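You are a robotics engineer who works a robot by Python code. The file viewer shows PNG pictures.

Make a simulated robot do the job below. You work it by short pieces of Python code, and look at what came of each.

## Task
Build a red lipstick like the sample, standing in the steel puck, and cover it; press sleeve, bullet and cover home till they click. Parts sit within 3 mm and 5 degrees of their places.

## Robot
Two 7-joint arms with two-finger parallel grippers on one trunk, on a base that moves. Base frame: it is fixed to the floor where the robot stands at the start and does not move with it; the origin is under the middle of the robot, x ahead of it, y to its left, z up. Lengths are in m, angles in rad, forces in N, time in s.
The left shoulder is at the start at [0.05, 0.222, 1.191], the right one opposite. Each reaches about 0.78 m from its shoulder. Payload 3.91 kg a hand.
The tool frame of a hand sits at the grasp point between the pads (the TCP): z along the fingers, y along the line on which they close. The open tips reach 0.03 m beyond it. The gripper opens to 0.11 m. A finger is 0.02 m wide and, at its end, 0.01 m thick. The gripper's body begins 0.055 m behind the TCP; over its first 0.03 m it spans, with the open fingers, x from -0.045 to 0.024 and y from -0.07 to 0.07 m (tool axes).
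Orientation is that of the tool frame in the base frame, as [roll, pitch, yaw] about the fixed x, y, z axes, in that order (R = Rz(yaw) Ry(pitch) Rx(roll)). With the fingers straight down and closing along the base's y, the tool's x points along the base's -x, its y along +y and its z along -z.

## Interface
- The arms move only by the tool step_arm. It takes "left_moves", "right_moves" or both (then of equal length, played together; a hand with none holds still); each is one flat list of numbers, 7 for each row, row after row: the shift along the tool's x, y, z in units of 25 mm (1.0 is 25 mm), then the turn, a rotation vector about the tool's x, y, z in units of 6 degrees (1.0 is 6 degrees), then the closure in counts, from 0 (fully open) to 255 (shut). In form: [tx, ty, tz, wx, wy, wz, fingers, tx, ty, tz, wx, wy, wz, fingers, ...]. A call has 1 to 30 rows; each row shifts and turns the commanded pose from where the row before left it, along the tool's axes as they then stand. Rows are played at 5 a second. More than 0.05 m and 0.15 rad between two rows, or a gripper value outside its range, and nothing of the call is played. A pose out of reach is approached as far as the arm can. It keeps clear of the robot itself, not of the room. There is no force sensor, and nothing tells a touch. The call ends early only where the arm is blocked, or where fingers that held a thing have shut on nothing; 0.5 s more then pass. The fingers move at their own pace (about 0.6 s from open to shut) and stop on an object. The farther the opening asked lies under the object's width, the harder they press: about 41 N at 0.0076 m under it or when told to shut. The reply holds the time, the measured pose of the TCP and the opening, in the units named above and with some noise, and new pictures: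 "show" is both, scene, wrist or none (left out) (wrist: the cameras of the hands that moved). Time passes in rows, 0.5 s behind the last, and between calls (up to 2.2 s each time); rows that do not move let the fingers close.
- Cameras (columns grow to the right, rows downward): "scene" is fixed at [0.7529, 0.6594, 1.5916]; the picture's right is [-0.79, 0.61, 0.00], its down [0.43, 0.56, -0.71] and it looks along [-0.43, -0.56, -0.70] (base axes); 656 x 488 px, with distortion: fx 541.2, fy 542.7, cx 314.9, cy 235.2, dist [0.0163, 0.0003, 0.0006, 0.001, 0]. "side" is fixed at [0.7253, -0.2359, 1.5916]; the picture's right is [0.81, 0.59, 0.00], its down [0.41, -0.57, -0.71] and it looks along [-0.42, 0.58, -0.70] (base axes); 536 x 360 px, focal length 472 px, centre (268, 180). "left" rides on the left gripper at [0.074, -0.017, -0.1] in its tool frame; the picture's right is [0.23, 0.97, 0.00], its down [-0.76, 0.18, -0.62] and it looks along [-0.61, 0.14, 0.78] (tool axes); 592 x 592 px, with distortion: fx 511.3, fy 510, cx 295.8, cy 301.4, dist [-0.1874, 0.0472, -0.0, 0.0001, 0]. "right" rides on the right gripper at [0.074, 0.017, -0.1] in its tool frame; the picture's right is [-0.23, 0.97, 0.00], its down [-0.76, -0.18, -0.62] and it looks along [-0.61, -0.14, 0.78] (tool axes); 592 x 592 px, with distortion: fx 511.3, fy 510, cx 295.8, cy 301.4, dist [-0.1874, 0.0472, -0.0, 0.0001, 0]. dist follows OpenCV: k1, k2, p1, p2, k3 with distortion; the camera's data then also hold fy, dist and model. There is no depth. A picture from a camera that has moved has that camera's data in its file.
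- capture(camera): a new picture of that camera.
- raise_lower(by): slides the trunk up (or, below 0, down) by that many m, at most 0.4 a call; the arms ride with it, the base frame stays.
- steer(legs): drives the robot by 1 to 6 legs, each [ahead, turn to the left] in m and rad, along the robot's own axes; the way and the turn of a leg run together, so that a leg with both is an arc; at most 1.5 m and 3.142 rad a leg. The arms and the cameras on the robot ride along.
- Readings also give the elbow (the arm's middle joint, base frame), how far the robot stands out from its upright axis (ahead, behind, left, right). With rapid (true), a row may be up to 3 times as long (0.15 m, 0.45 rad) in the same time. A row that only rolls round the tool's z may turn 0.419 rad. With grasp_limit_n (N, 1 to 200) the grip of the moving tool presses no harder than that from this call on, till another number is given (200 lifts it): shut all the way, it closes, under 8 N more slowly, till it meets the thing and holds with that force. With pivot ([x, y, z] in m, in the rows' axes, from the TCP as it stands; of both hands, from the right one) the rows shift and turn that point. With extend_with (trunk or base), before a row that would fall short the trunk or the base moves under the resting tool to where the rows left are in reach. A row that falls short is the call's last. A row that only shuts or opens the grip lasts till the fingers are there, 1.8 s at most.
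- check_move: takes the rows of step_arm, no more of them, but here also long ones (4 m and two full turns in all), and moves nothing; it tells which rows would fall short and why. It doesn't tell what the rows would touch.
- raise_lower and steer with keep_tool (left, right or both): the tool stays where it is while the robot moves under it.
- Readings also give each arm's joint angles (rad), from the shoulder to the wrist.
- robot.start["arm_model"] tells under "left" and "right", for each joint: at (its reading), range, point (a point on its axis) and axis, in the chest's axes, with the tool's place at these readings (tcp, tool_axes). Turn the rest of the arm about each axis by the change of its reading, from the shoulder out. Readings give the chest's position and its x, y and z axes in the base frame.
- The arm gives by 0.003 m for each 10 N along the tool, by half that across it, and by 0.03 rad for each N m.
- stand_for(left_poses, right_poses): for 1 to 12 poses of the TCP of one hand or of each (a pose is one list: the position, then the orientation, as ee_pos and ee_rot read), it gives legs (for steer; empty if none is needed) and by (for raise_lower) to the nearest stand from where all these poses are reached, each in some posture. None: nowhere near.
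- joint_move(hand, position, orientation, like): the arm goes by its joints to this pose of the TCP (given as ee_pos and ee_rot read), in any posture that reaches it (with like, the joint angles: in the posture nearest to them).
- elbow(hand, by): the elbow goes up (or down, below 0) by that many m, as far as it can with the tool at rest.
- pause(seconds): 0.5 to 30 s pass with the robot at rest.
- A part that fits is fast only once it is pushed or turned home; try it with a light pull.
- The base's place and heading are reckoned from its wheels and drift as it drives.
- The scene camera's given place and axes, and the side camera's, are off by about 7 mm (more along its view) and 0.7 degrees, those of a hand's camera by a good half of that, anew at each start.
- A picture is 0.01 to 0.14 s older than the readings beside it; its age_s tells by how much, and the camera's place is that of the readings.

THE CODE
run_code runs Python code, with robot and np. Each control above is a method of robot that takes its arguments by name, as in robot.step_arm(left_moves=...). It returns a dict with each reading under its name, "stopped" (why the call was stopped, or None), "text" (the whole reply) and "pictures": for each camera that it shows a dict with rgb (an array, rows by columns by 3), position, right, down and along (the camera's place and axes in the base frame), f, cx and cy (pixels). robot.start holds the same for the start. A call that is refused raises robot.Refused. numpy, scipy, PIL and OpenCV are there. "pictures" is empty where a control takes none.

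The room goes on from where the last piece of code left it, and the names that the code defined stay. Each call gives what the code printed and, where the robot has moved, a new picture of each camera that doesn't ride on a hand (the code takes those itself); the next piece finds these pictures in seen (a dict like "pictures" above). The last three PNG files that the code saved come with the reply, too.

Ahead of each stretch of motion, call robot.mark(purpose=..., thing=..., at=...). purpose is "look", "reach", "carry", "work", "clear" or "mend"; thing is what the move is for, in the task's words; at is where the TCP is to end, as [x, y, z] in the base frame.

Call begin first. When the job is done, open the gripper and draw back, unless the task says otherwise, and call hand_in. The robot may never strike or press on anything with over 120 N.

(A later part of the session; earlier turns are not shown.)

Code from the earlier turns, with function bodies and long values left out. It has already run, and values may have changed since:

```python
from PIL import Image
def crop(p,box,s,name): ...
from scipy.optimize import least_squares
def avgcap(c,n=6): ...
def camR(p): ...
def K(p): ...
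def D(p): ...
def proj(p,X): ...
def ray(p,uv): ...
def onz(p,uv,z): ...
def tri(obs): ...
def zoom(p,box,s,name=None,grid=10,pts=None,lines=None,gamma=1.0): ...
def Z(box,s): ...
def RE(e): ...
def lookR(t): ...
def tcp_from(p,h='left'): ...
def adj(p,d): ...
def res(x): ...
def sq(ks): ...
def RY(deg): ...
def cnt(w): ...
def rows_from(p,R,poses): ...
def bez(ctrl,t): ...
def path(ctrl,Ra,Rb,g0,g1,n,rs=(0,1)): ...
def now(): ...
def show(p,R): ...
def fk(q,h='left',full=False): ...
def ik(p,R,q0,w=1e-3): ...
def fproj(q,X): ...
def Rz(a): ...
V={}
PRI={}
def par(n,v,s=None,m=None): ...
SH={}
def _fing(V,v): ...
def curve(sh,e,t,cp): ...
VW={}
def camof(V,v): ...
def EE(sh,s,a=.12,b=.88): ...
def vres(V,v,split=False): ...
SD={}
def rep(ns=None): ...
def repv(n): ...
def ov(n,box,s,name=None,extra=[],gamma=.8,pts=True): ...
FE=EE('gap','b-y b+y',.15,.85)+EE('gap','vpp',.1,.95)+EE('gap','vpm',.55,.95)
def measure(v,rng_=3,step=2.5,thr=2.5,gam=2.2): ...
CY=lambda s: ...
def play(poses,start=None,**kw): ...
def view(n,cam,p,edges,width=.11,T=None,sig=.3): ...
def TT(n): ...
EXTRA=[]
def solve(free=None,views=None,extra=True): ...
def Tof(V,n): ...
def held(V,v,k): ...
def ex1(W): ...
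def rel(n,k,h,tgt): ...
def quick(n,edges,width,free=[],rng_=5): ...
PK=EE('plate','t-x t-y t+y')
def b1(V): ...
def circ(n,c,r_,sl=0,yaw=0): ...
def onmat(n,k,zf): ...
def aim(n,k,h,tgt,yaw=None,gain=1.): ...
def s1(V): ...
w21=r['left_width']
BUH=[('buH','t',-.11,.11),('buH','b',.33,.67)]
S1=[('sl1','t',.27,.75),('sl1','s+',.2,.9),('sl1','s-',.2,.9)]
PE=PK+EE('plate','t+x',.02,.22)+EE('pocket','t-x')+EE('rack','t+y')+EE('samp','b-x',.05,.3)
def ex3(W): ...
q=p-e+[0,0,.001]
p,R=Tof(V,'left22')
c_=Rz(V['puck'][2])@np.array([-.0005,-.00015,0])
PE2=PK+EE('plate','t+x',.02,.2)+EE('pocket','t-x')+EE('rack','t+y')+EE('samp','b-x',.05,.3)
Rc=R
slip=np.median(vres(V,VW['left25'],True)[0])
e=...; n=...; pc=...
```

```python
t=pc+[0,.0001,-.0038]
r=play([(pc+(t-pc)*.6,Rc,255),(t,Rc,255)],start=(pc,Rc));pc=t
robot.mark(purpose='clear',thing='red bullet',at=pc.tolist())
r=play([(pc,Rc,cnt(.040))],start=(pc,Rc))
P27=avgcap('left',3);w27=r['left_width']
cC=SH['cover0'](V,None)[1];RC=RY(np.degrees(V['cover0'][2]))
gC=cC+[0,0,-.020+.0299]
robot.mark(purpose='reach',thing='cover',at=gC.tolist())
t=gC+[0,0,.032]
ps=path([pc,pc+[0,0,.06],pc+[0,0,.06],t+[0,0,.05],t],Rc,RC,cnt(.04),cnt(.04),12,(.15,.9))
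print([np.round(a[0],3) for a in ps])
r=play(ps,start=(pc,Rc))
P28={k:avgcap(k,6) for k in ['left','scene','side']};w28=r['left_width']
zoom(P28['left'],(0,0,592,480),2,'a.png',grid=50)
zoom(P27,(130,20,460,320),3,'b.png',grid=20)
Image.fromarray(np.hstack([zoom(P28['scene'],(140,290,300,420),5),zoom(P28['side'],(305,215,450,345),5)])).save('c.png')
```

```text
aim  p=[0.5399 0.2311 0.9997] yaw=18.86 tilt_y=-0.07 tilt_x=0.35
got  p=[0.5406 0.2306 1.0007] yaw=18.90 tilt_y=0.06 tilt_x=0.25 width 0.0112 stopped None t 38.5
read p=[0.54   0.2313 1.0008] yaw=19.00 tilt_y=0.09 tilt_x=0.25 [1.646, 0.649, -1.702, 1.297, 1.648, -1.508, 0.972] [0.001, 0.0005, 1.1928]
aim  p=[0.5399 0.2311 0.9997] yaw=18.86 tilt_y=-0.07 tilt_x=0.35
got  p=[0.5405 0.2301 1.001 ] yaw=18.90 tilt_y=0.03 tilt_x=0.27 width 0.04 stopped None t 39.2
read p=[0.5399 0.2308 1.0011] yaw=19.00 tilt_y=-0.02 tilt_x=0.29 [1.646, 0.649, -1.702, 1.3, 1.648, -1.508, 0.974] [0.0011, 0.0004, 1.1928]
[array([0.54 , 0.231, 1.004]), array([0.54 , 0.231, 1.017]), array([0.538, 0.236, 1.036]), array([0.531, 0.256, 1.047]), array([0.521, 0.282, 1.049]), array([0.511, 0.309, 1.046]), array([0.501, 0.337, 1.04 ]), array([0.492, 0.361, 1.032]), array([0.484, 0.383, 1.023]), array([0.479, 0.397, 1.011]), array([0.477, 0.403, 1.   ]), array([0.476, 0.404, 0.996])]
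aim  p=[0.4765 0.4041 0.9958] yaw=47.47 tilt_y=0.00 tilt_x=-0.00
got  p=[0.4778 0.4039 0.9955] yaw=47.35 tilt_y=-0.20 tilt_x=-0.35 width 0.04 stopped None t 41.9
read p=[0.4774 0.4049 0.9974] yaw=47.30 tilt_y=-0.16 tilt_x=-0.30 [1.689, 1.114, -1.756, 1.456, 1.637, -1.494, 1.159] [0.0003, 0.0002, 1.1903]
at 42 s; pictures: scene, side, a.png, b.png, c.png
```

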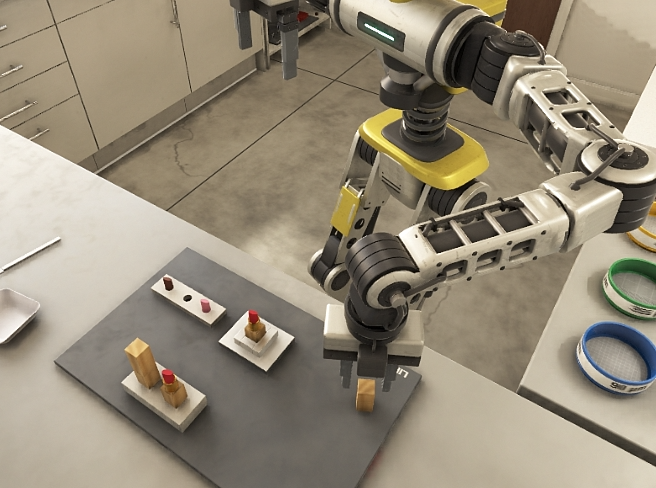

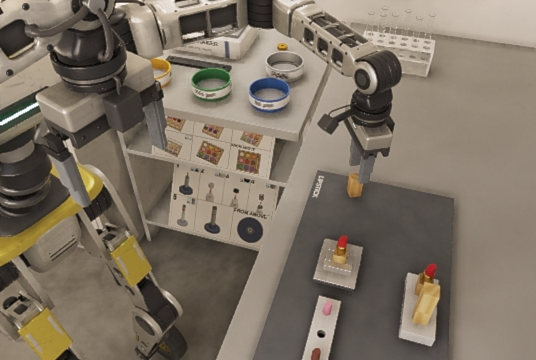

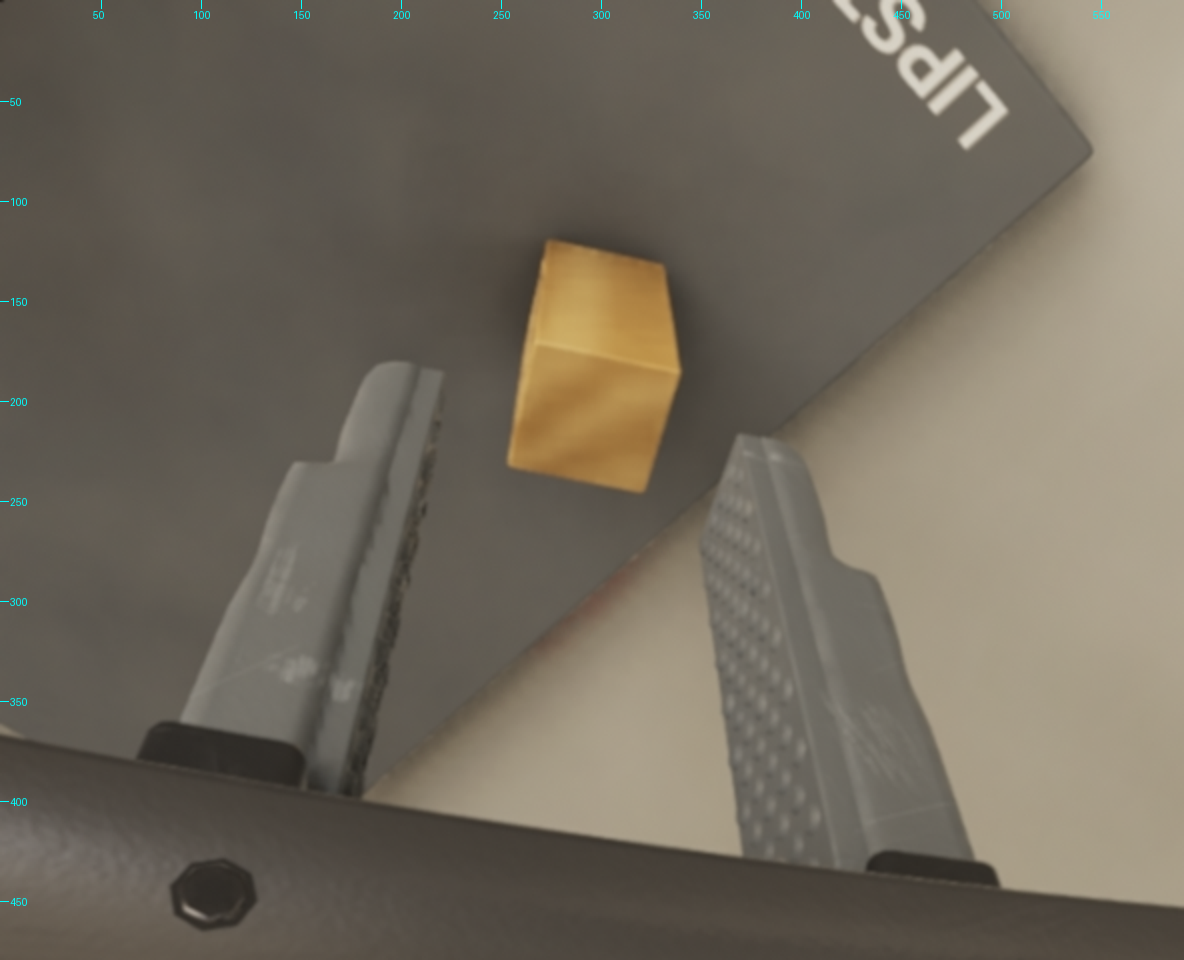

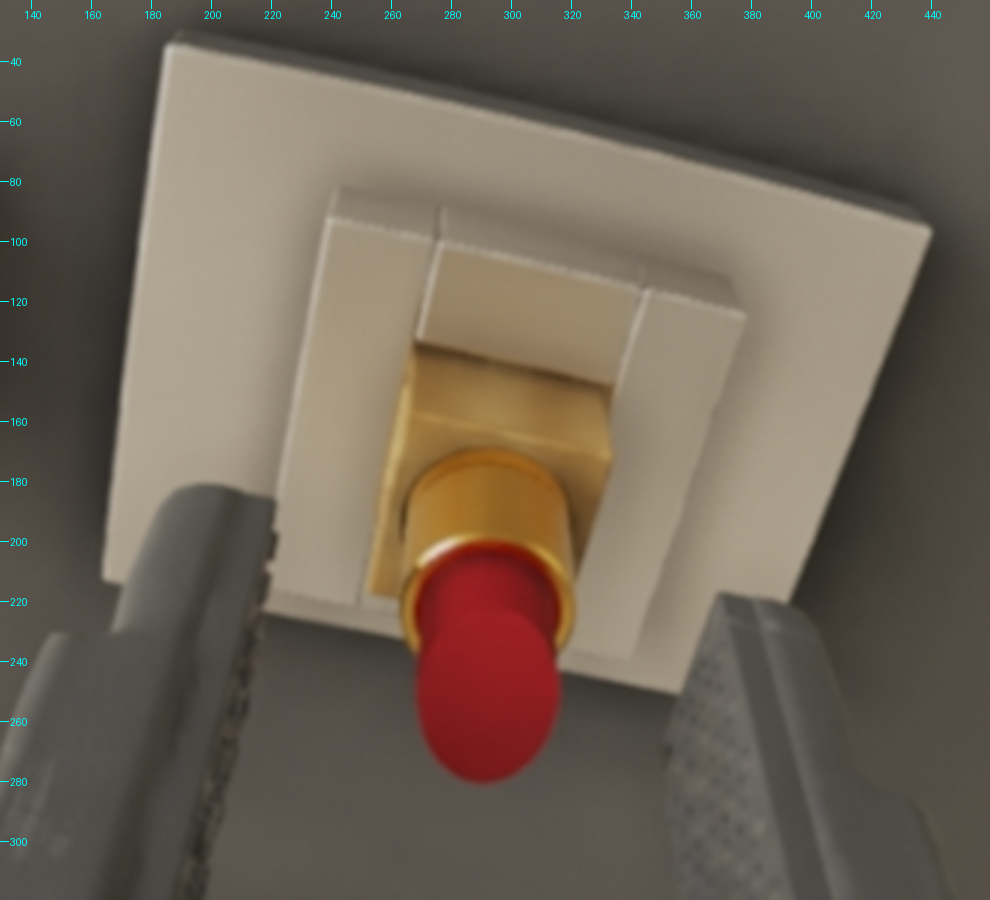

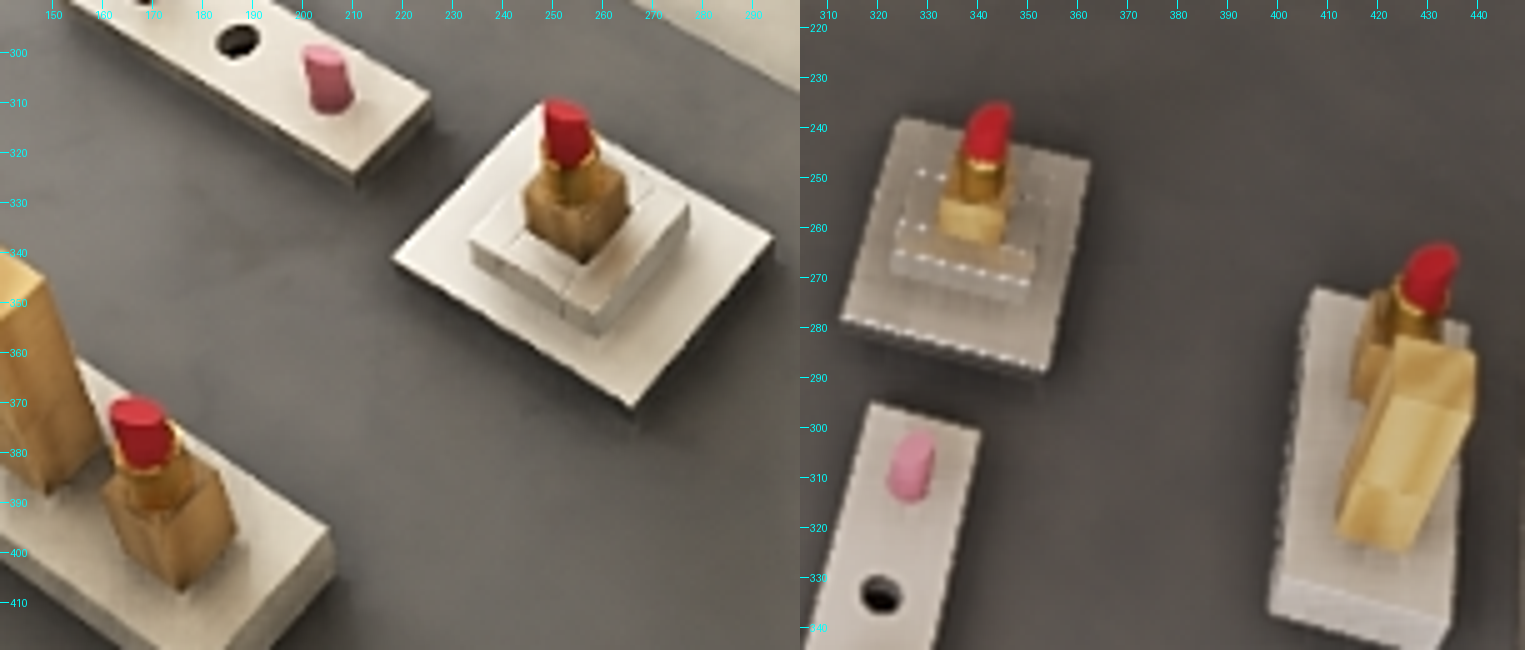

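```python
CV=EE('cover0','t+x t+y b-x vmp vmm t-y')
MC=EE('matb','t-x',.94,.99)+EE('matb','t+y',.02,.25)
view('left28','left',P28['left'],CV+FE,width=w28)
measure(VW['left28'],6);solve(['dv_left28'],['left28'],False);measure(VW['left28'],2)
print(solve());rep(['cover0','hc','w','cam_left','dv_left28','mat','fing']);repv('left28')
p,R=Tof(V,'left28');print(show(p,R))
cC=SH['cover0'](V,None)[1];RC=RY(np.degrees(V['cover0'][2]));gC=cC+[0,0,-.020+V['fing'][1]]
robot.mark(purpose='reach',thing='cover',at=gC.tolist())
r=play(path([p,gC+[0,0,.02],gC],R,RC,cnt(.04),cnt(.034),5),start=(p,R));w29=r['left_width']
quick('left29',CV,w29)
p,R=Tof(V,'left29');o=R.T@(cC-p);print('cover top in tool',o)
ov('left29',(180,110,420,350),4,'a.png')
assert abs(o[0])<.002 and abs(o[1])<.002
p2=p+R@np.array([0,o[1],0])
r=play([(p2,R,255)],start=(p,R),grasp_limit_n=38);w30=r['left_width']
P30={k:avgcap(k,3) for k in['left','scene']}
assert .018<w30<.024
p=p2;RP=RY(np.degrees(V['puck'][2]))
tgt=s1(V)+[0,0,.0195+.006+V['hc'][0]]-RP@np.array([o[0],0,o[2]])
robot.mark(purpose='carry',thing='cover',at=tgt.tolist())
ps=path([p,p+[0,0,.11],tgt+[0,0,.04],tgt],R,RP,255,255,13,(.1,.9))
print([np.round(a[0],3) for a in ps])
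r=play(ps,start=(p,R));w31=r['left_width']
P31={k:avgcap(k,5) for k in ['left','scene','side']}
zoom(P31['left'],(130,0,460,330),3,'b.png',grid=20)
zoom(P30['left'],(180,110,420,350),4,'c.png',grid=20)
```

```text
665.796395739716
cover0 [0.4765 0.4038 0.8355] +- [0.0004 0.0003 0.0053]
hc [0.0451] +- [0.0002]
w [0.0219] +- [0.]
cam_left [ 0.0008 -0.0006  0.0044 -0.0031 -0.0045 -0.0001] +- [0.0002 0.0006 0.0008 0.0011 0.0009 0.0008]
dv_left28 [-0.     -0.0003  0.0006 -0.001   0.0004 -0.0001] +- [0.0003 0.0003 0.0004 0.0016 0.0017 0.0019]
mat [0.9087] +- [0.0009]
fing [0.0101 0.0299 0.001 ] +- [0.0004 0.0009 0.0001]
left28 cover0.t+x:+0.04/0.10 cover0.t+y:+0.58/0.07 cover0.b-x:-0.10/0.07 cover0.vmp:-0.05/0.11 cover0.vmm:+0.24/0.76 cover0.t-y:-0.81/0.65 gap.b-y:+1.14/0.74 gap.b+y:+0.23/0.18 gap.vpp:-0.14/0.24 gap.vpm:-0.32/1.10
p=[0.4779 0.404  0.9948] yaw=47.33 tilt_y=-0.18 tilt_x=-0.41
aim  p=[0.4765 0.4038 0.9638] yaw=47.87 tilt_y=0.00 tilt_x=-0.00
got  p=[0.4751 0.403  0.9656] yaw=47.79 tilt_y=0.11 tilt_x=0.17 width 0.0338 stopped None t 43.4
read p=[0.475  0.4019 0.9662] yaw=47.88 tilt_y=0.03 tilt_x=0.18 [1.628, 1.107, -1.768, 1.457, 1.611, -1.433, 1.18] [0.0001, 0.0003, 1.1903]
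left29 cover0.t+x:-0.03/0.12 cover0.t+y:+0.02/0.18 cover0.b-x:+0.04/0.11 cover0.vmp:+0.03/0.10 cover0.vmm:+0.04/1.17 cover0.t-y:-0.19/1.37
p=[0.4758 0.4029 0.9653] yaw=47.77 tilt_y=0.05 tilt_x=0.16
cover top in tool [-0.0012  0.0001  0.0114]
aim  p=[0.4757 0.4029 0.9653] yaw=47.77 tilt_y=0.05 tilt_x=0.16
got  p=[0.4752 0.4031 0.9655] yaw=47.79 tilt_y=0.11 tilt_x=0.19 width 0.0213 stopped None t 43.9
read p=[0.475  0.4019 0.9662] yaw=47.88 tilt_y=0.03 tilt_x=0.18 [1.628, 1.107, -1.768, 1.457, 1.609, -1.433, 1.18] [0.0001, 0.0003, 1.1903]
[array([0.476, 0.403, 0.969]), array([0.476, 0.402, 0.981]), array([0.478, 0.397, 0.998]), array([0.482, 0.387, 1.017]), array([0.488, 0.37 , 1.036]), array([0.496, 0.349, 1.051]), array([0.505, 0.324, 1.062]), array([0.514, 0.299, 1.068]), array([0.522, 0.275, 1.07 ]), array([0.53 , 0.254, 1.068]), array([0.536, 0.238, 1.062]), array([0.538, 0.231, 1.054]), array([0.539, 0.231, 1.05 ])]
aim  p=[0.5385 0.2307 1.0498] yaw=18.75 tilt_y=0.00 tilt_x=-0.00
got  p=[0.5382 0.2329 1.0486] yaw=18.99 tilt_y=-0.24 tilt_x=0.09 width 0.0213 stopped None t 46.8
read p=[0.5388 0.2307 1.0486] yaw=18.88 tilt_y=-0.26 tilt_x=0.12 [1.738, 0.651, -1.684, 1.299, 1.698, -1.593, 0.97] [0.0004, 0.0003, 1.1887]
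at 47 s; pictures: scene, side, a.png, b.png, c.png
```

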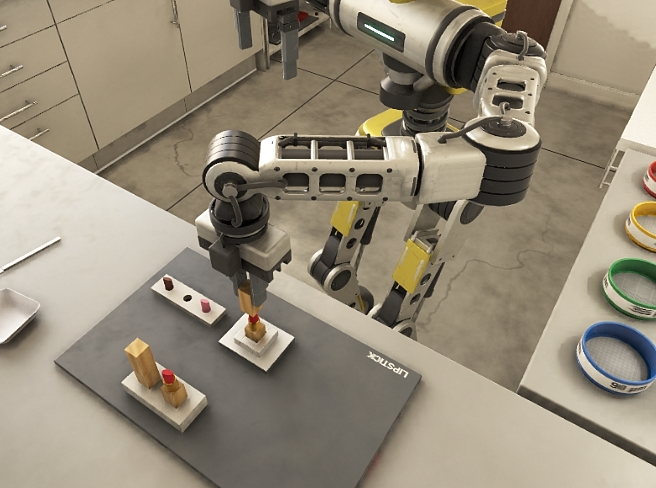

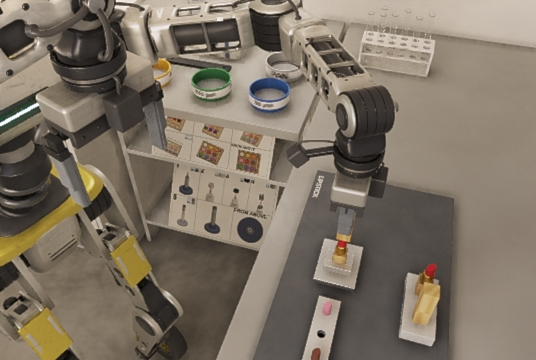

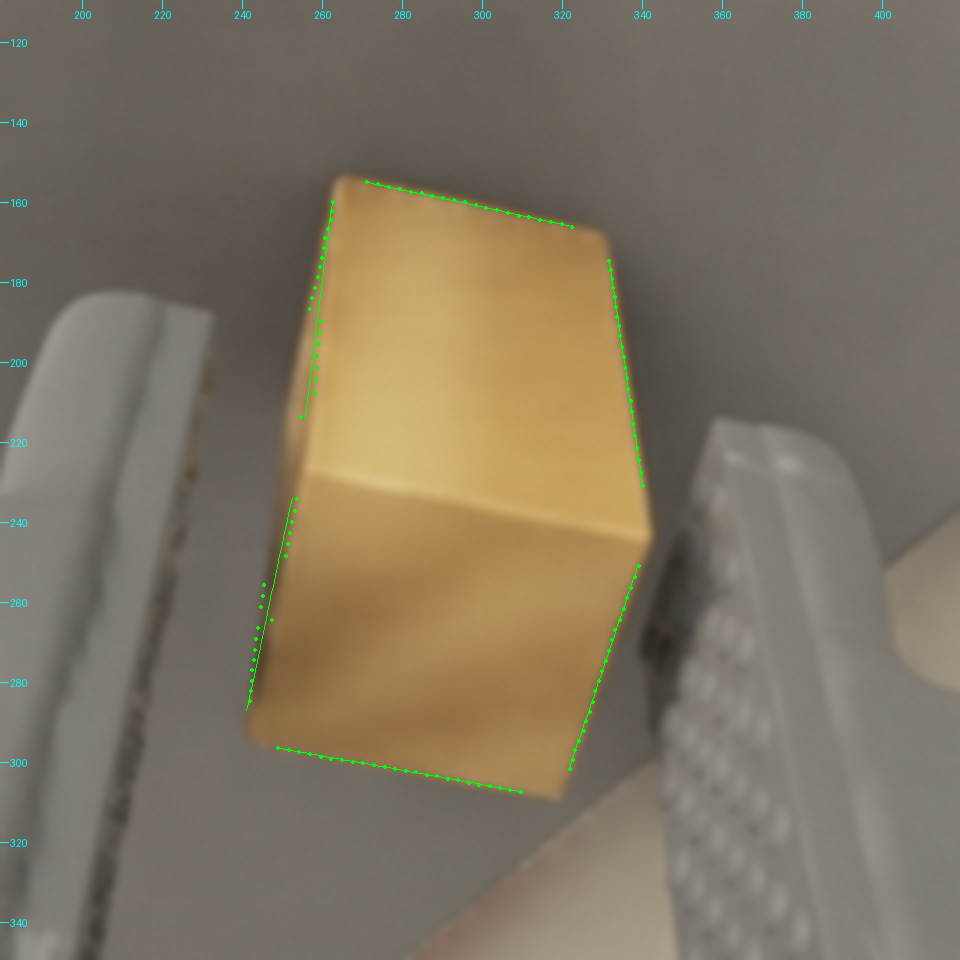

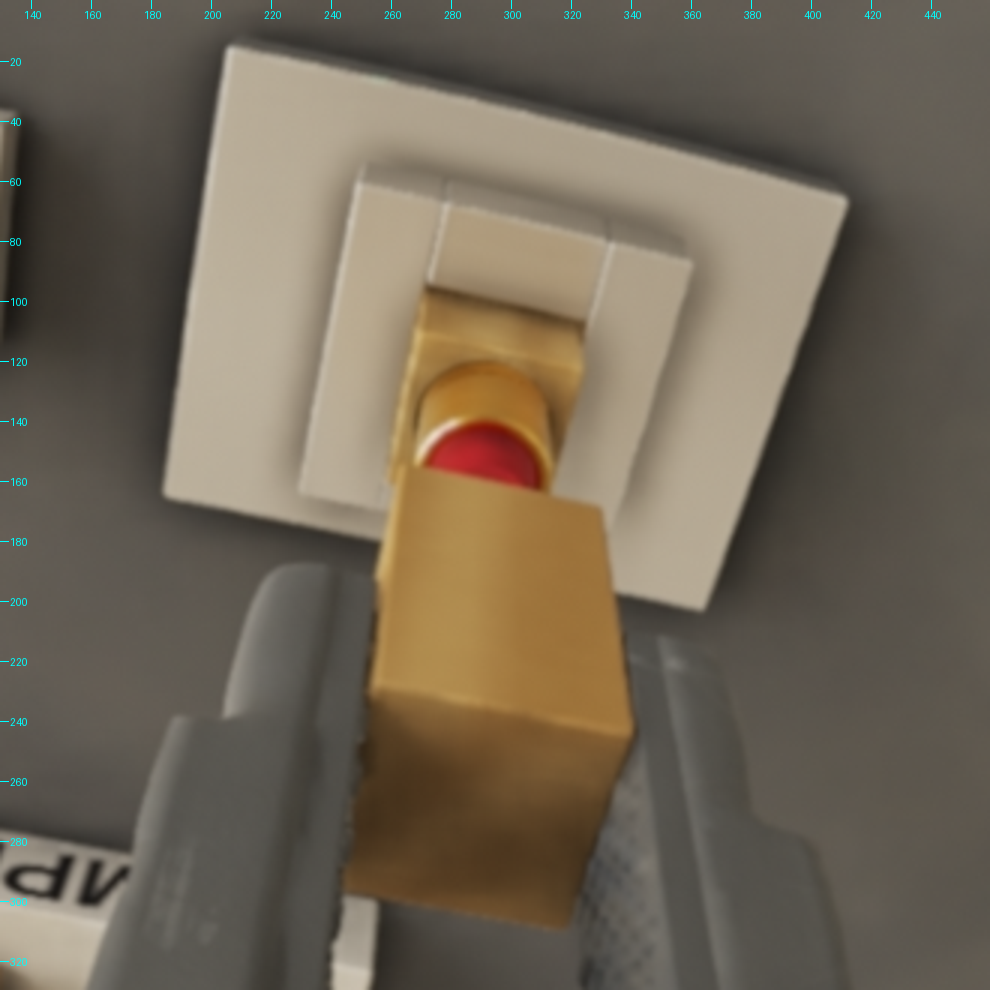

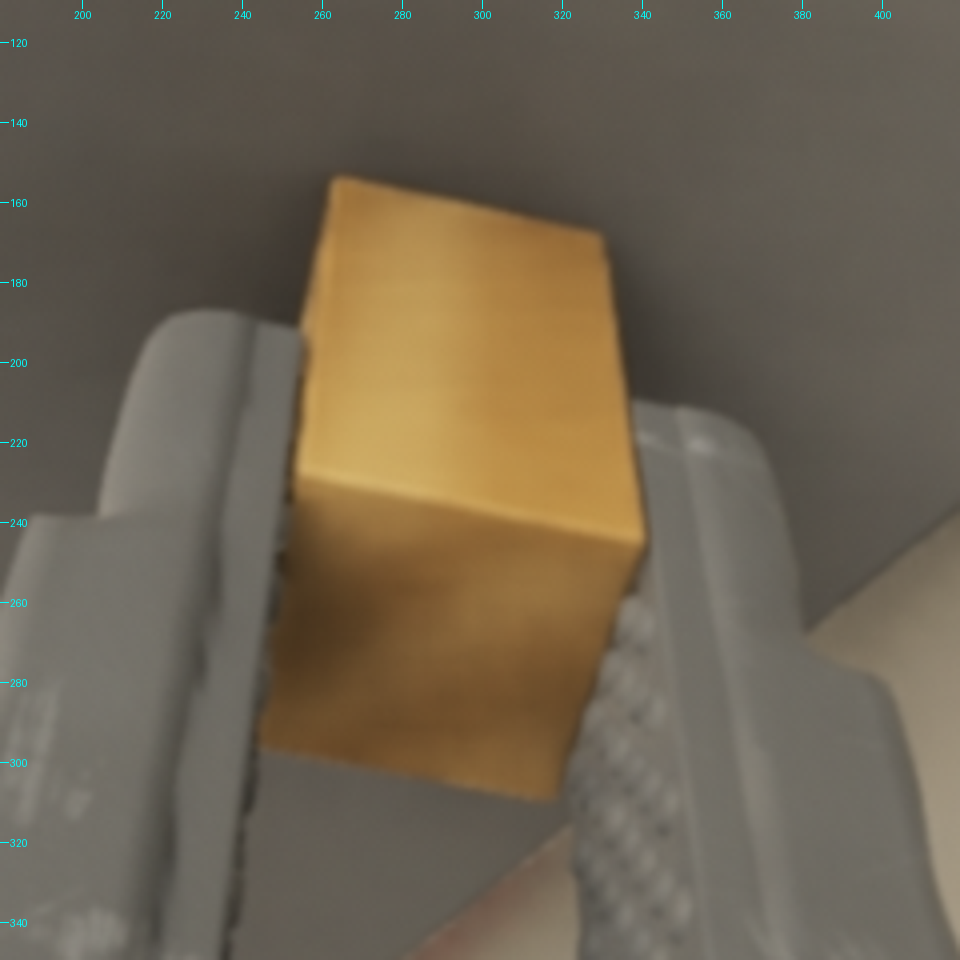

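```python
par('sl2',[0,0],.0006);par('bu2',[0,0,.0148,0],[.0008,.0008,.001,.1])
def s2(V): return np.r_[V['puck'][:2],s1(V)[2]]+Rz(V['puck'][2])@np.r_[V['sl2'],0]
SH['sl2']=lambda V,v:('cyl',s2(V),Rz(V['puck'][2]),V['sl'][0],V['sl1'][2])
SH['bu2']=lambda V,v:('cyl',np.r_[V['puck'][:2],s1(V)[2]]+Rz(V['puck'][2])@V['bu2'][:3],Rz(V['puck'][2]+V['bu2'][3]),V['bul'][0],V['bu2'][2],V['bul'][1])
view('left27','left',P27,EE('plate','t-x t-y')+EE('plate','t+y',.1,.7)+EE('plate','t+x',.8,.92)+EE('pocket','t-x')+EE('rack','t+y')+[('sl2','t',.12,.85),('sl2','s+',.1,.9),('sl2','s-',.1,.9),('bu2','t',-.25,.25)],width=w27)
par('hco',[o[0],0,o[2],0,0,0],[.002,.0002,.002,.003,.015,.004])
SH['coH']=lambda V,v:('box',*held(V,v,'hco'),V['w'][0],V['w'][0],V['hc'][0])
CH=EE('coH','t+x b-x vmp')+EE('coH','t+y',.05,.3)
view('left30','left',P30['left'],CH,width=w30)
PE3=PK+EE('plate','t+x',.02,.33)+EE('plate','t+x',.85,.98)+EE('pocket','t-x')+EE('rack','t+y')+EE('samp','b-x',.05,.4)
view('left31','left',P31['left'],CH+PE3+[('sl2','s+',.1,.9),('sl2','s-',.1,.9)],width=w31)
view('side31','side',P31['side'],[],T='left31');view('scene31','scene',P31['scene'],[],T='left31')
def ex4(W):
    v=VW['left30'];v['T']=Tof(W,'left30');c,R=held(W,v,'hco');return np.r_[(c[2]-W['mat'][0]-W['hc'][0])/1.5e-4,R[:2,2]/.006,(W['dv_left30']-W['dv_left29'])/np.r_[[1.5e-4]*3,[5e-4]*3]]
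EXTRA.append(ex4)
ns=['left27','left30','left31']
for n in ns: measure(VW[n],5)
solve(['hco','sl2','bu2']+['dv_'+n for n in ns],ns)
for n in ns: measure(VW[n],2)
print(solve());rep(['hco','hc','sl2','bu2','dv_left30','dv_left31']);[repv(n) for n in ns];print(show(*Tof(V,'left31')))
e,Rh=rel('left31','hco',V['hc'][0],s2(V))
ov('left31',(220,80,370,320),4,'a.png')
ex=EE('coH','b+x b+y b-x b-y vmm vpm vmp vpp',0,1)+[('sl2','t',0,1),('bu2','t',0,1)]
Image.fromarray(np.hstack([ov('side31',(325,215,360,270),16,None,ex),zoom(P31['side'],(325,215,360,270),16)])).save('b.png')
Image.fromarray(np.hstack([ov('scene31',(230,275,270,340),14,None,ex),zoom(P31['scene'],(230,275,270,340),14)])).save('c.png')
```

```text
771.1053177227731
hco [-0.0015 -0.0001  0.0113 -0.0001  0.0089 -0.0009] +- [0.0004 0.0001 0.0008 0.0021 0.0033 0.0035]
hc [0.0453] +- [0.0002]
sl2 [ 0.001 -0.   ] +- [0.0001 0.0001]
bu2 [ 0.0003 -0.0004  0.015   0.0235] +- [0.0005 0.0002 0.0007 0.0625]
dv_left30 [-0.0003 -0.      0.0002  0.0004  0.0008  0.0002] +- [0.0003 0.0003 0.0003 0.0012 0.0013 0.0013]
dv_left31 [-0.0008 -0.0002  0.0007  0.0009  0.0032  0.0008] +- [0.0003 0.0004 0.0003 0.0013 0.0015 0.0011]
left27 plate.t-x:+0.15/0.14 plate.t-y:+0.01/0.12 plate.t+y:+0.05/0.09 plate.t+x:-0.08/0.24 pocket.t-x:-0.01/0.12 rack.t+y:-0.09/0.20 sl2.t:+0.22/0.73 sl2.s+:+0.49/1.06 sl2.s-:+0.16/0.83 bu2.t:+0.06/0.16
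left30 coH.t+x:+0.25/0.22 coH.b-x:-0.02/0.13 coH.vmp:+0.16/0.17 coH.t+y:-0.19/0.77
left31 coH.t+x:-0.33/0.45 coH.b-x:+0.08/0.15 coH.vmp:-0.08/0.32 coH.t+y:+0.69/1.13 plate.t-x:-0.37/0.10 plate.t-y:-2.41/0.06 plate.t+y:+1.09/0.10 plate.t+x:+0.07/0.08 plate.t+x:+0.10/0.08 pocket.t-x:+0.17/0.06 samp.b-x:+0.04/0.07 sl2.s+:-1.21/1.13 sl2.s-:+0.40/1.41
p=[0.5391 0.2321 1.0481] yaw=18.91 tilt_y=-0.37 tilt_x=-0.03
bottom - target, mat axes, mm [ 0.2858  0.4368 23.6692] tilt deg [0.1664 0.1456] yaw off 0.19114967456396864
at 47 s; pictures: a.png, b.png, c.png
```

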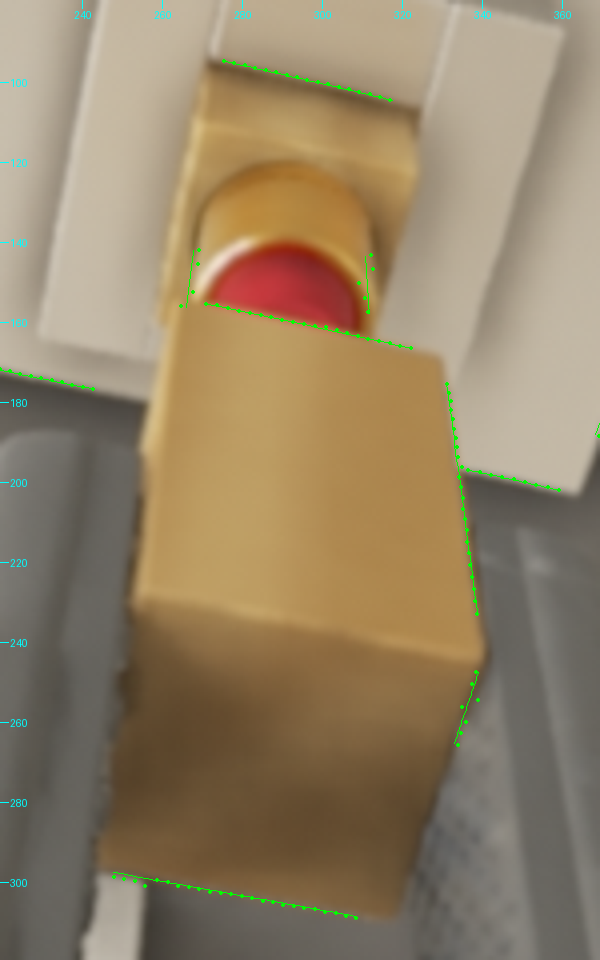

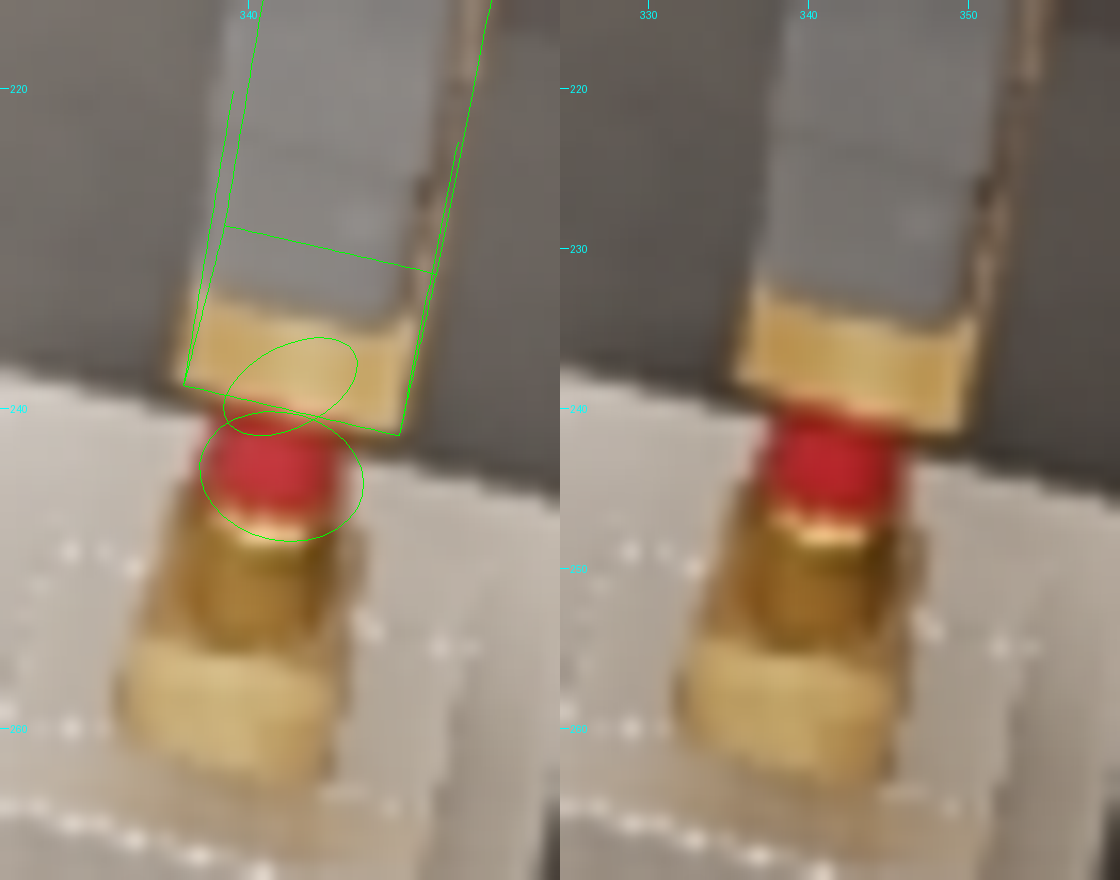

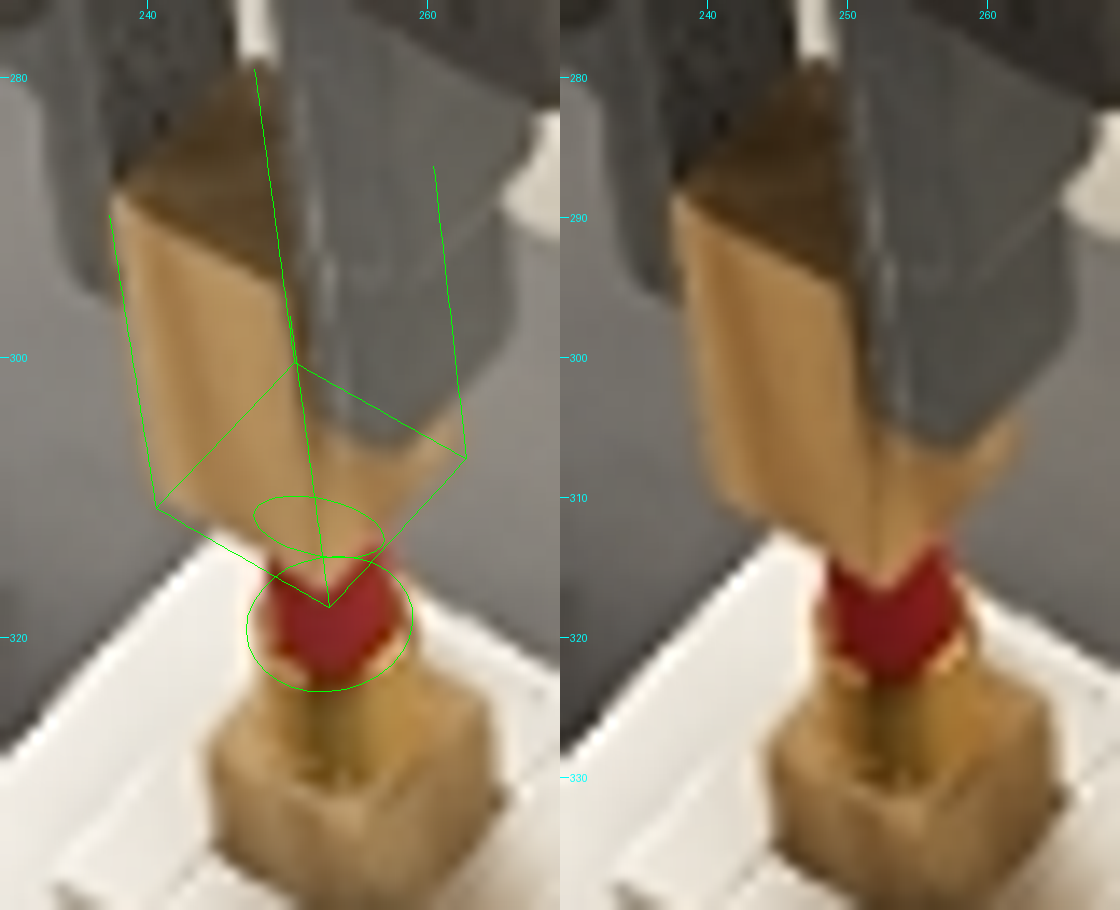

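```python
def solve(free=None,views=None,extra=True,nf=40):
    free=list(V) if free is None else free;vs=[VW[n] for n in (views or VW)]
    sz=np.cumsum([0]+[len(V[n]) for n in free])
    def f(x):
        W=dict(V);W.update({n:x[sz[i]:sz[i+1]] for i,n in enumerate(free)});r=[]
        for v in vs:
            for (sh,e,*_),d in zip(v['M'],vres(W,v)):
                d=np.sign(d)*np.sqrt(2*(np.sqrt(1+d*d)-1)); r.append(d*np.sqrt(min(1,(6 if e in('t','b') else 2.5)/len(d))))
        r+=[(W[n]-PRI[n][0])/PRI[n][1] for n in free]
        if extra: r+=[np.atleast_1d(g(W)) for g in EXTRA]
        return np.concatenate(r)
    s=least_squares(f,np.concatenate([V[n] for n in free]),x_scale=1e-3,max_nfev=nf if len(free)<15 else 10,ftol=1e-5)
    sd=np.sqrt(np.diag(np.linalg.inv(s.jac.T@s.jac)))
    for i,n in enumerate(free): V[n]=s.x[sz[i]:sz[i+1]].copy();SD[n]=sd[sz[i]:sz[i+1]]
    return s.cost
V['sl2'][:]=[.0002,-.0003];V['dv_left31'][:]=0
VW['left27']['edges']=[x for x in VW['left27']['edges'] if x[0]!='sl2']+[('sl2','t',.2,.36),('sl2','t',.72,.84),('sl2','s+',.1,.6),('sl2','s-',.1,.6)]
VW['left31']['edges']=CH[:3]+PE3
measure(VW['left31'],8);solve(['dv_left31'],['left31'],False)
VW['side31']['edges']=EE('coH','b-y')+EE('coH','vpm',.82,.95)+EE('coH','vmm',.82,.95)
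VW['scene31']['edges']=EE('coH','vpm t+x')
view('scene28','scene',P28['scene'],[('bu2','t',0.35,.85),('bu2','s+',.1,.8),('bu2','s-',.1,.8)])
view('side28','side',P28['side'],[('bu2','t',-.05,.45),('bu2','s+',.1,.8),('bu2','s-',.1,.8)])
ns=['left27','left30','left31','side31','scene31','scene28','side28']
for n in ns: measure(VW[n],2 if n[0]=='l' else 1.5)
print(solve());rep(['hco','hc','sl2','bu2','dv_left30','dv_left31']);[repv(n) for n in ns];print(show(*Tof(V,'left31')))
e,Rh=rel('left31','hco',V['hc'][0],s2(V))
ov('left31',(240,85,350,200),8,'a.png',[('sl2','t',0,1),('sl2','b',0.25,.75)])
ov('left27',(240,125,350,290),6,'b.png',[('sl2','t',0,1),('sl2','b',0.25,.75),('bu2','t',0,1)])
```

```text
741.876368979512
hco [-0.0012 -0.0002  0.011  -0.0004  0.0052 -0.0007] +- [0.0004 0.0001 0.0008 0.0021 0.0029 0.0034]
hc [0.0453] +- [0.0002]
sl2 [ 0.0001 -0.0005] +- [0.0002 0.0001]
bu2 [ 0.0001 -0.0005  0.0151  0.0276] +- [0.0002 0.0001 0.0003 0.0554]
dv_left30 [-0.0004 -0.0001  0.0004 -0.0001  0.0008  0.0002] +- [0.0003 0.0003 0.0003 0.0012 0.0013 0.0013]
dv_left31 [-0.0012  0.0002 -0.0001 -0.0003  0.0042  0.0003] +- [0.0003 0.0003 0.0002 0.0012 0.0013 0.0011]
left27 plate.t-x:+0.08/0.12 plate.t-y:-0.00/0.10 plate.t+y:-0.14/0.09 plate.t+x:-0.03/0.24 pocket.t-x:-0.00/0.12 rack.t+y:+0.00/0.18 bu2.t:+0.06/0.15 sl2.t:-0.44/0.36 sl2.t:-0.43/0.42 sl2.s+:+0.05/1.01 sl2.s-:+0.10/0.65
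left30 coH.t+x:+0.17/0.22 coH.b-x:-0.02/0.12 coH.vmp:+0.10/0.20 coH.t+y:-0.10/0.78
left31 coH.t+x:-0.32/0.44 coH.b-x:+0.08/0.16 coH.vmp:-0.09/0.32 plate.t-x:-0.03/0.10 plate.t-y:+0.02/0.10 plate.t+y:+0.01/0.14 plate.t+x:+0.06/0.08 plate.t+x:+0.00/0.07 pocket.t-x:+0.26/0.08 rack.t+y:+0.04/0.05 samp.b-x:-0.18/0.08
side31 coH.b-y:-0.01/0.16 coH.vpm:+0.05/0.04 coH.vmm:+0.02/0.05
scene31 coH.vpm:+0.02/0.08 coH.t+x:+0.27/0.13
scene28 bu2.t:+0.50/0.28 bu2.s+:-0.04/0.27 bu2.s-:+0.03/0.52
side28 bu2.t:+0.11/0.10 bu2.s+:-0.59/0.34 bu2.s-:+0.29/0.73
p=[0.5391 0.2315 1.0488] yaw=18.85 tilt_y=-0.33 tilt_x=-0.09
bottom - target, mat axes, mm [ 0.9069  0.1733 24.6586] tilt deg [0.0186 0.168 ] yaw off 0.11419650068660814
at 47 s; pictures: a.png, b.png
```

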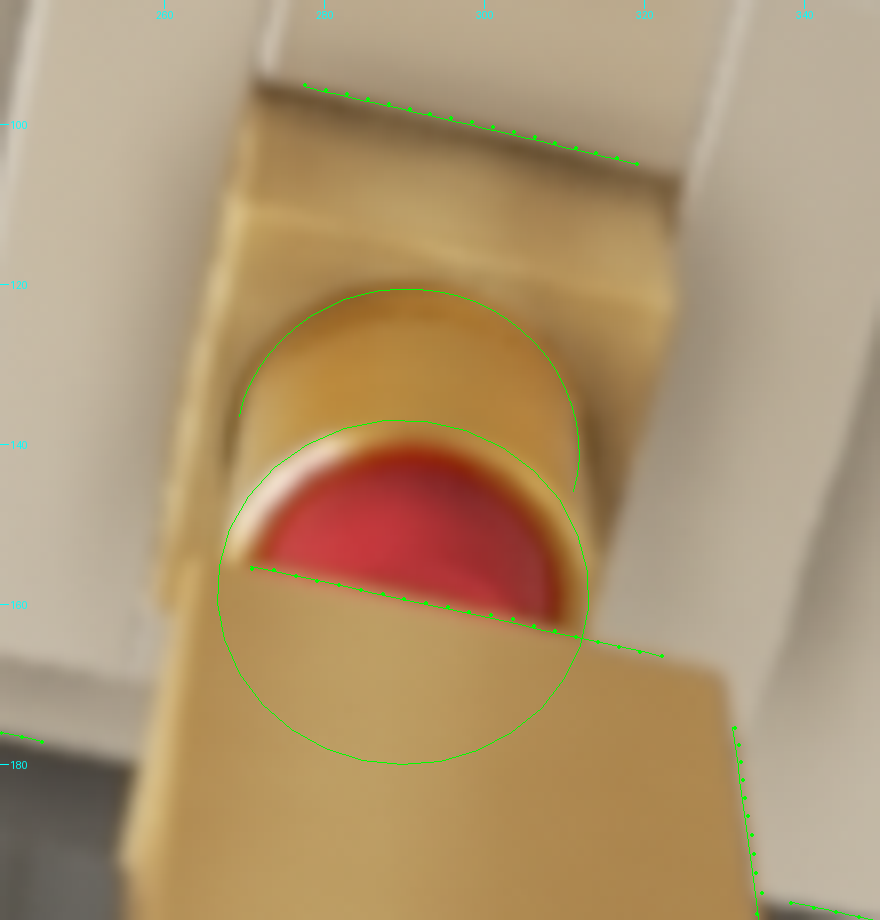

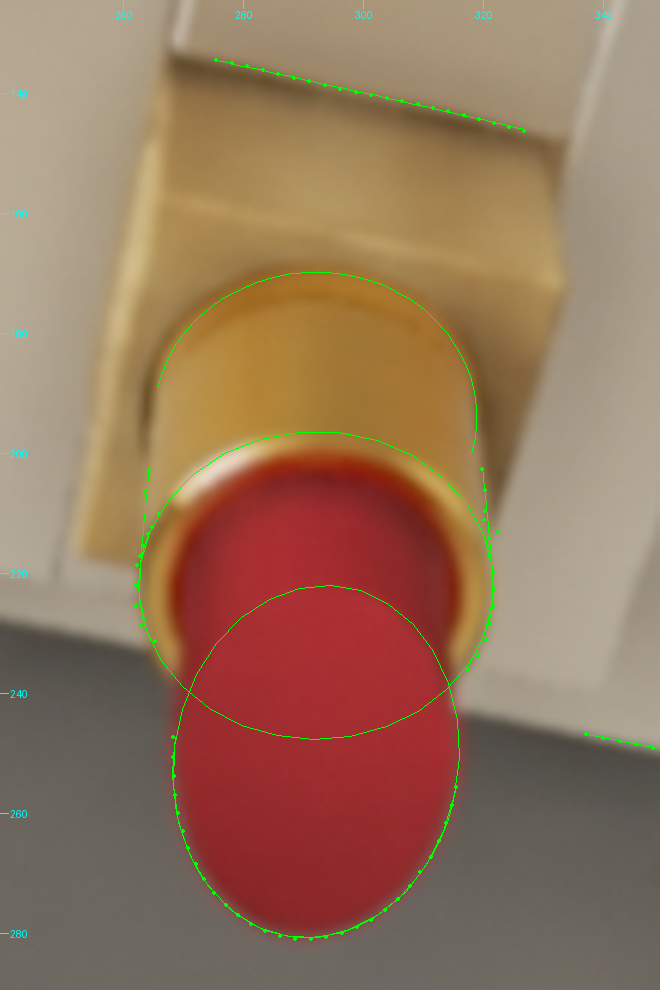

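```python
p,R=Tof(V,'left31');q=p-e+[0,0,.0015]
robot.mark(purpose='carry',thing='cover',at=q.tolist())
r=play([(q+[0,0,z],R,255) for z in(.021,.015,.008,.0025,0)],start=(p,R))
PE4=PK+EE('plate','t+x',.02,.2)+EE('pocket','t-x')+EE('rack','t+y')+EE('samp','b-x',.05,.3)
quick('left32',CH[:1]+CH[2:3]+PE4,w31,rng_=7)
e,Rh=rel('left32','hco',V['hc'][0],s2(V))
P32={k:avgcap(k,5) for k in ['scene','side']}
view('side32','side',P32['side'],EE('coH','b-y')+EE('coH','vpm',.82,.95)+EE('coH','vmm',.82,.95),T='left32');view('scene32','scene',P32['scene'],EE('coH','vpm t+x'),T='left32')
for n in('side32','scene32'): measure(VW[n],1.5);repv(n)
ov('left32',(220,80,370,320),4,'a.png',EE('coH','b-x',0,1))
Image.fromarray(np.hstack([ov('side32',(325,220,360,275),16,None,ex[:8]),zoom(P32['side'],(325,220,360,275),16)])).save('b.png')
```

```text
aim  p=[0.5383 0.231  1.0257] yaw=18.85 tilt_y=-0.33 tilt_x=-0.09
got  p=[0.5369 0.2308 1.0254] yaw=18.88 tilt_y=-0.26 tilt_x=0.16 width 0.0213 stopped None t 48.2
read p=[0.5381 0.2305 1.0263] yaw=19.00 tilt_y=-0.23 tilt_x=0.04 [1.695, 0.661, -1.691, 1.319, 1.672, -1.55, 0.983] [0.0004, 0.0003, 1.1887]
left32 coH.t+x:+0.30/0.40 coH.vmp:-0.35/0.29 plate.t-x:-0.02/0.11 plate.t-y:-0.10/0.08 plate.t+y:+0.08/0.12 plate.t+x:+0.02/0.10 pocket.t-x:+0.09/0.07 rack.t+y:+0.17/0.26 samp.b-x:-0.08/0.08
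p=[0.5375 0.2306 1.0249] yaw=18.85 tilt_y=-0.29 tilt_x=0.12
bottom - target, mat axes, mm [-0.8465  0.0785  0.7188] tilt deg [-0.0123 -0.0376] yaw off 0.11187538013512092
side32 coH.b-y:-0.05/0.05 coH.vpm:+1.20/0.14 coH.vmm:+0.10/0.12
scene32 coH.vpm:-0.10/0.18 coH.t+x:-0.10/0.14
at 48 s; pictures: scene, side, a.png, b.png
```

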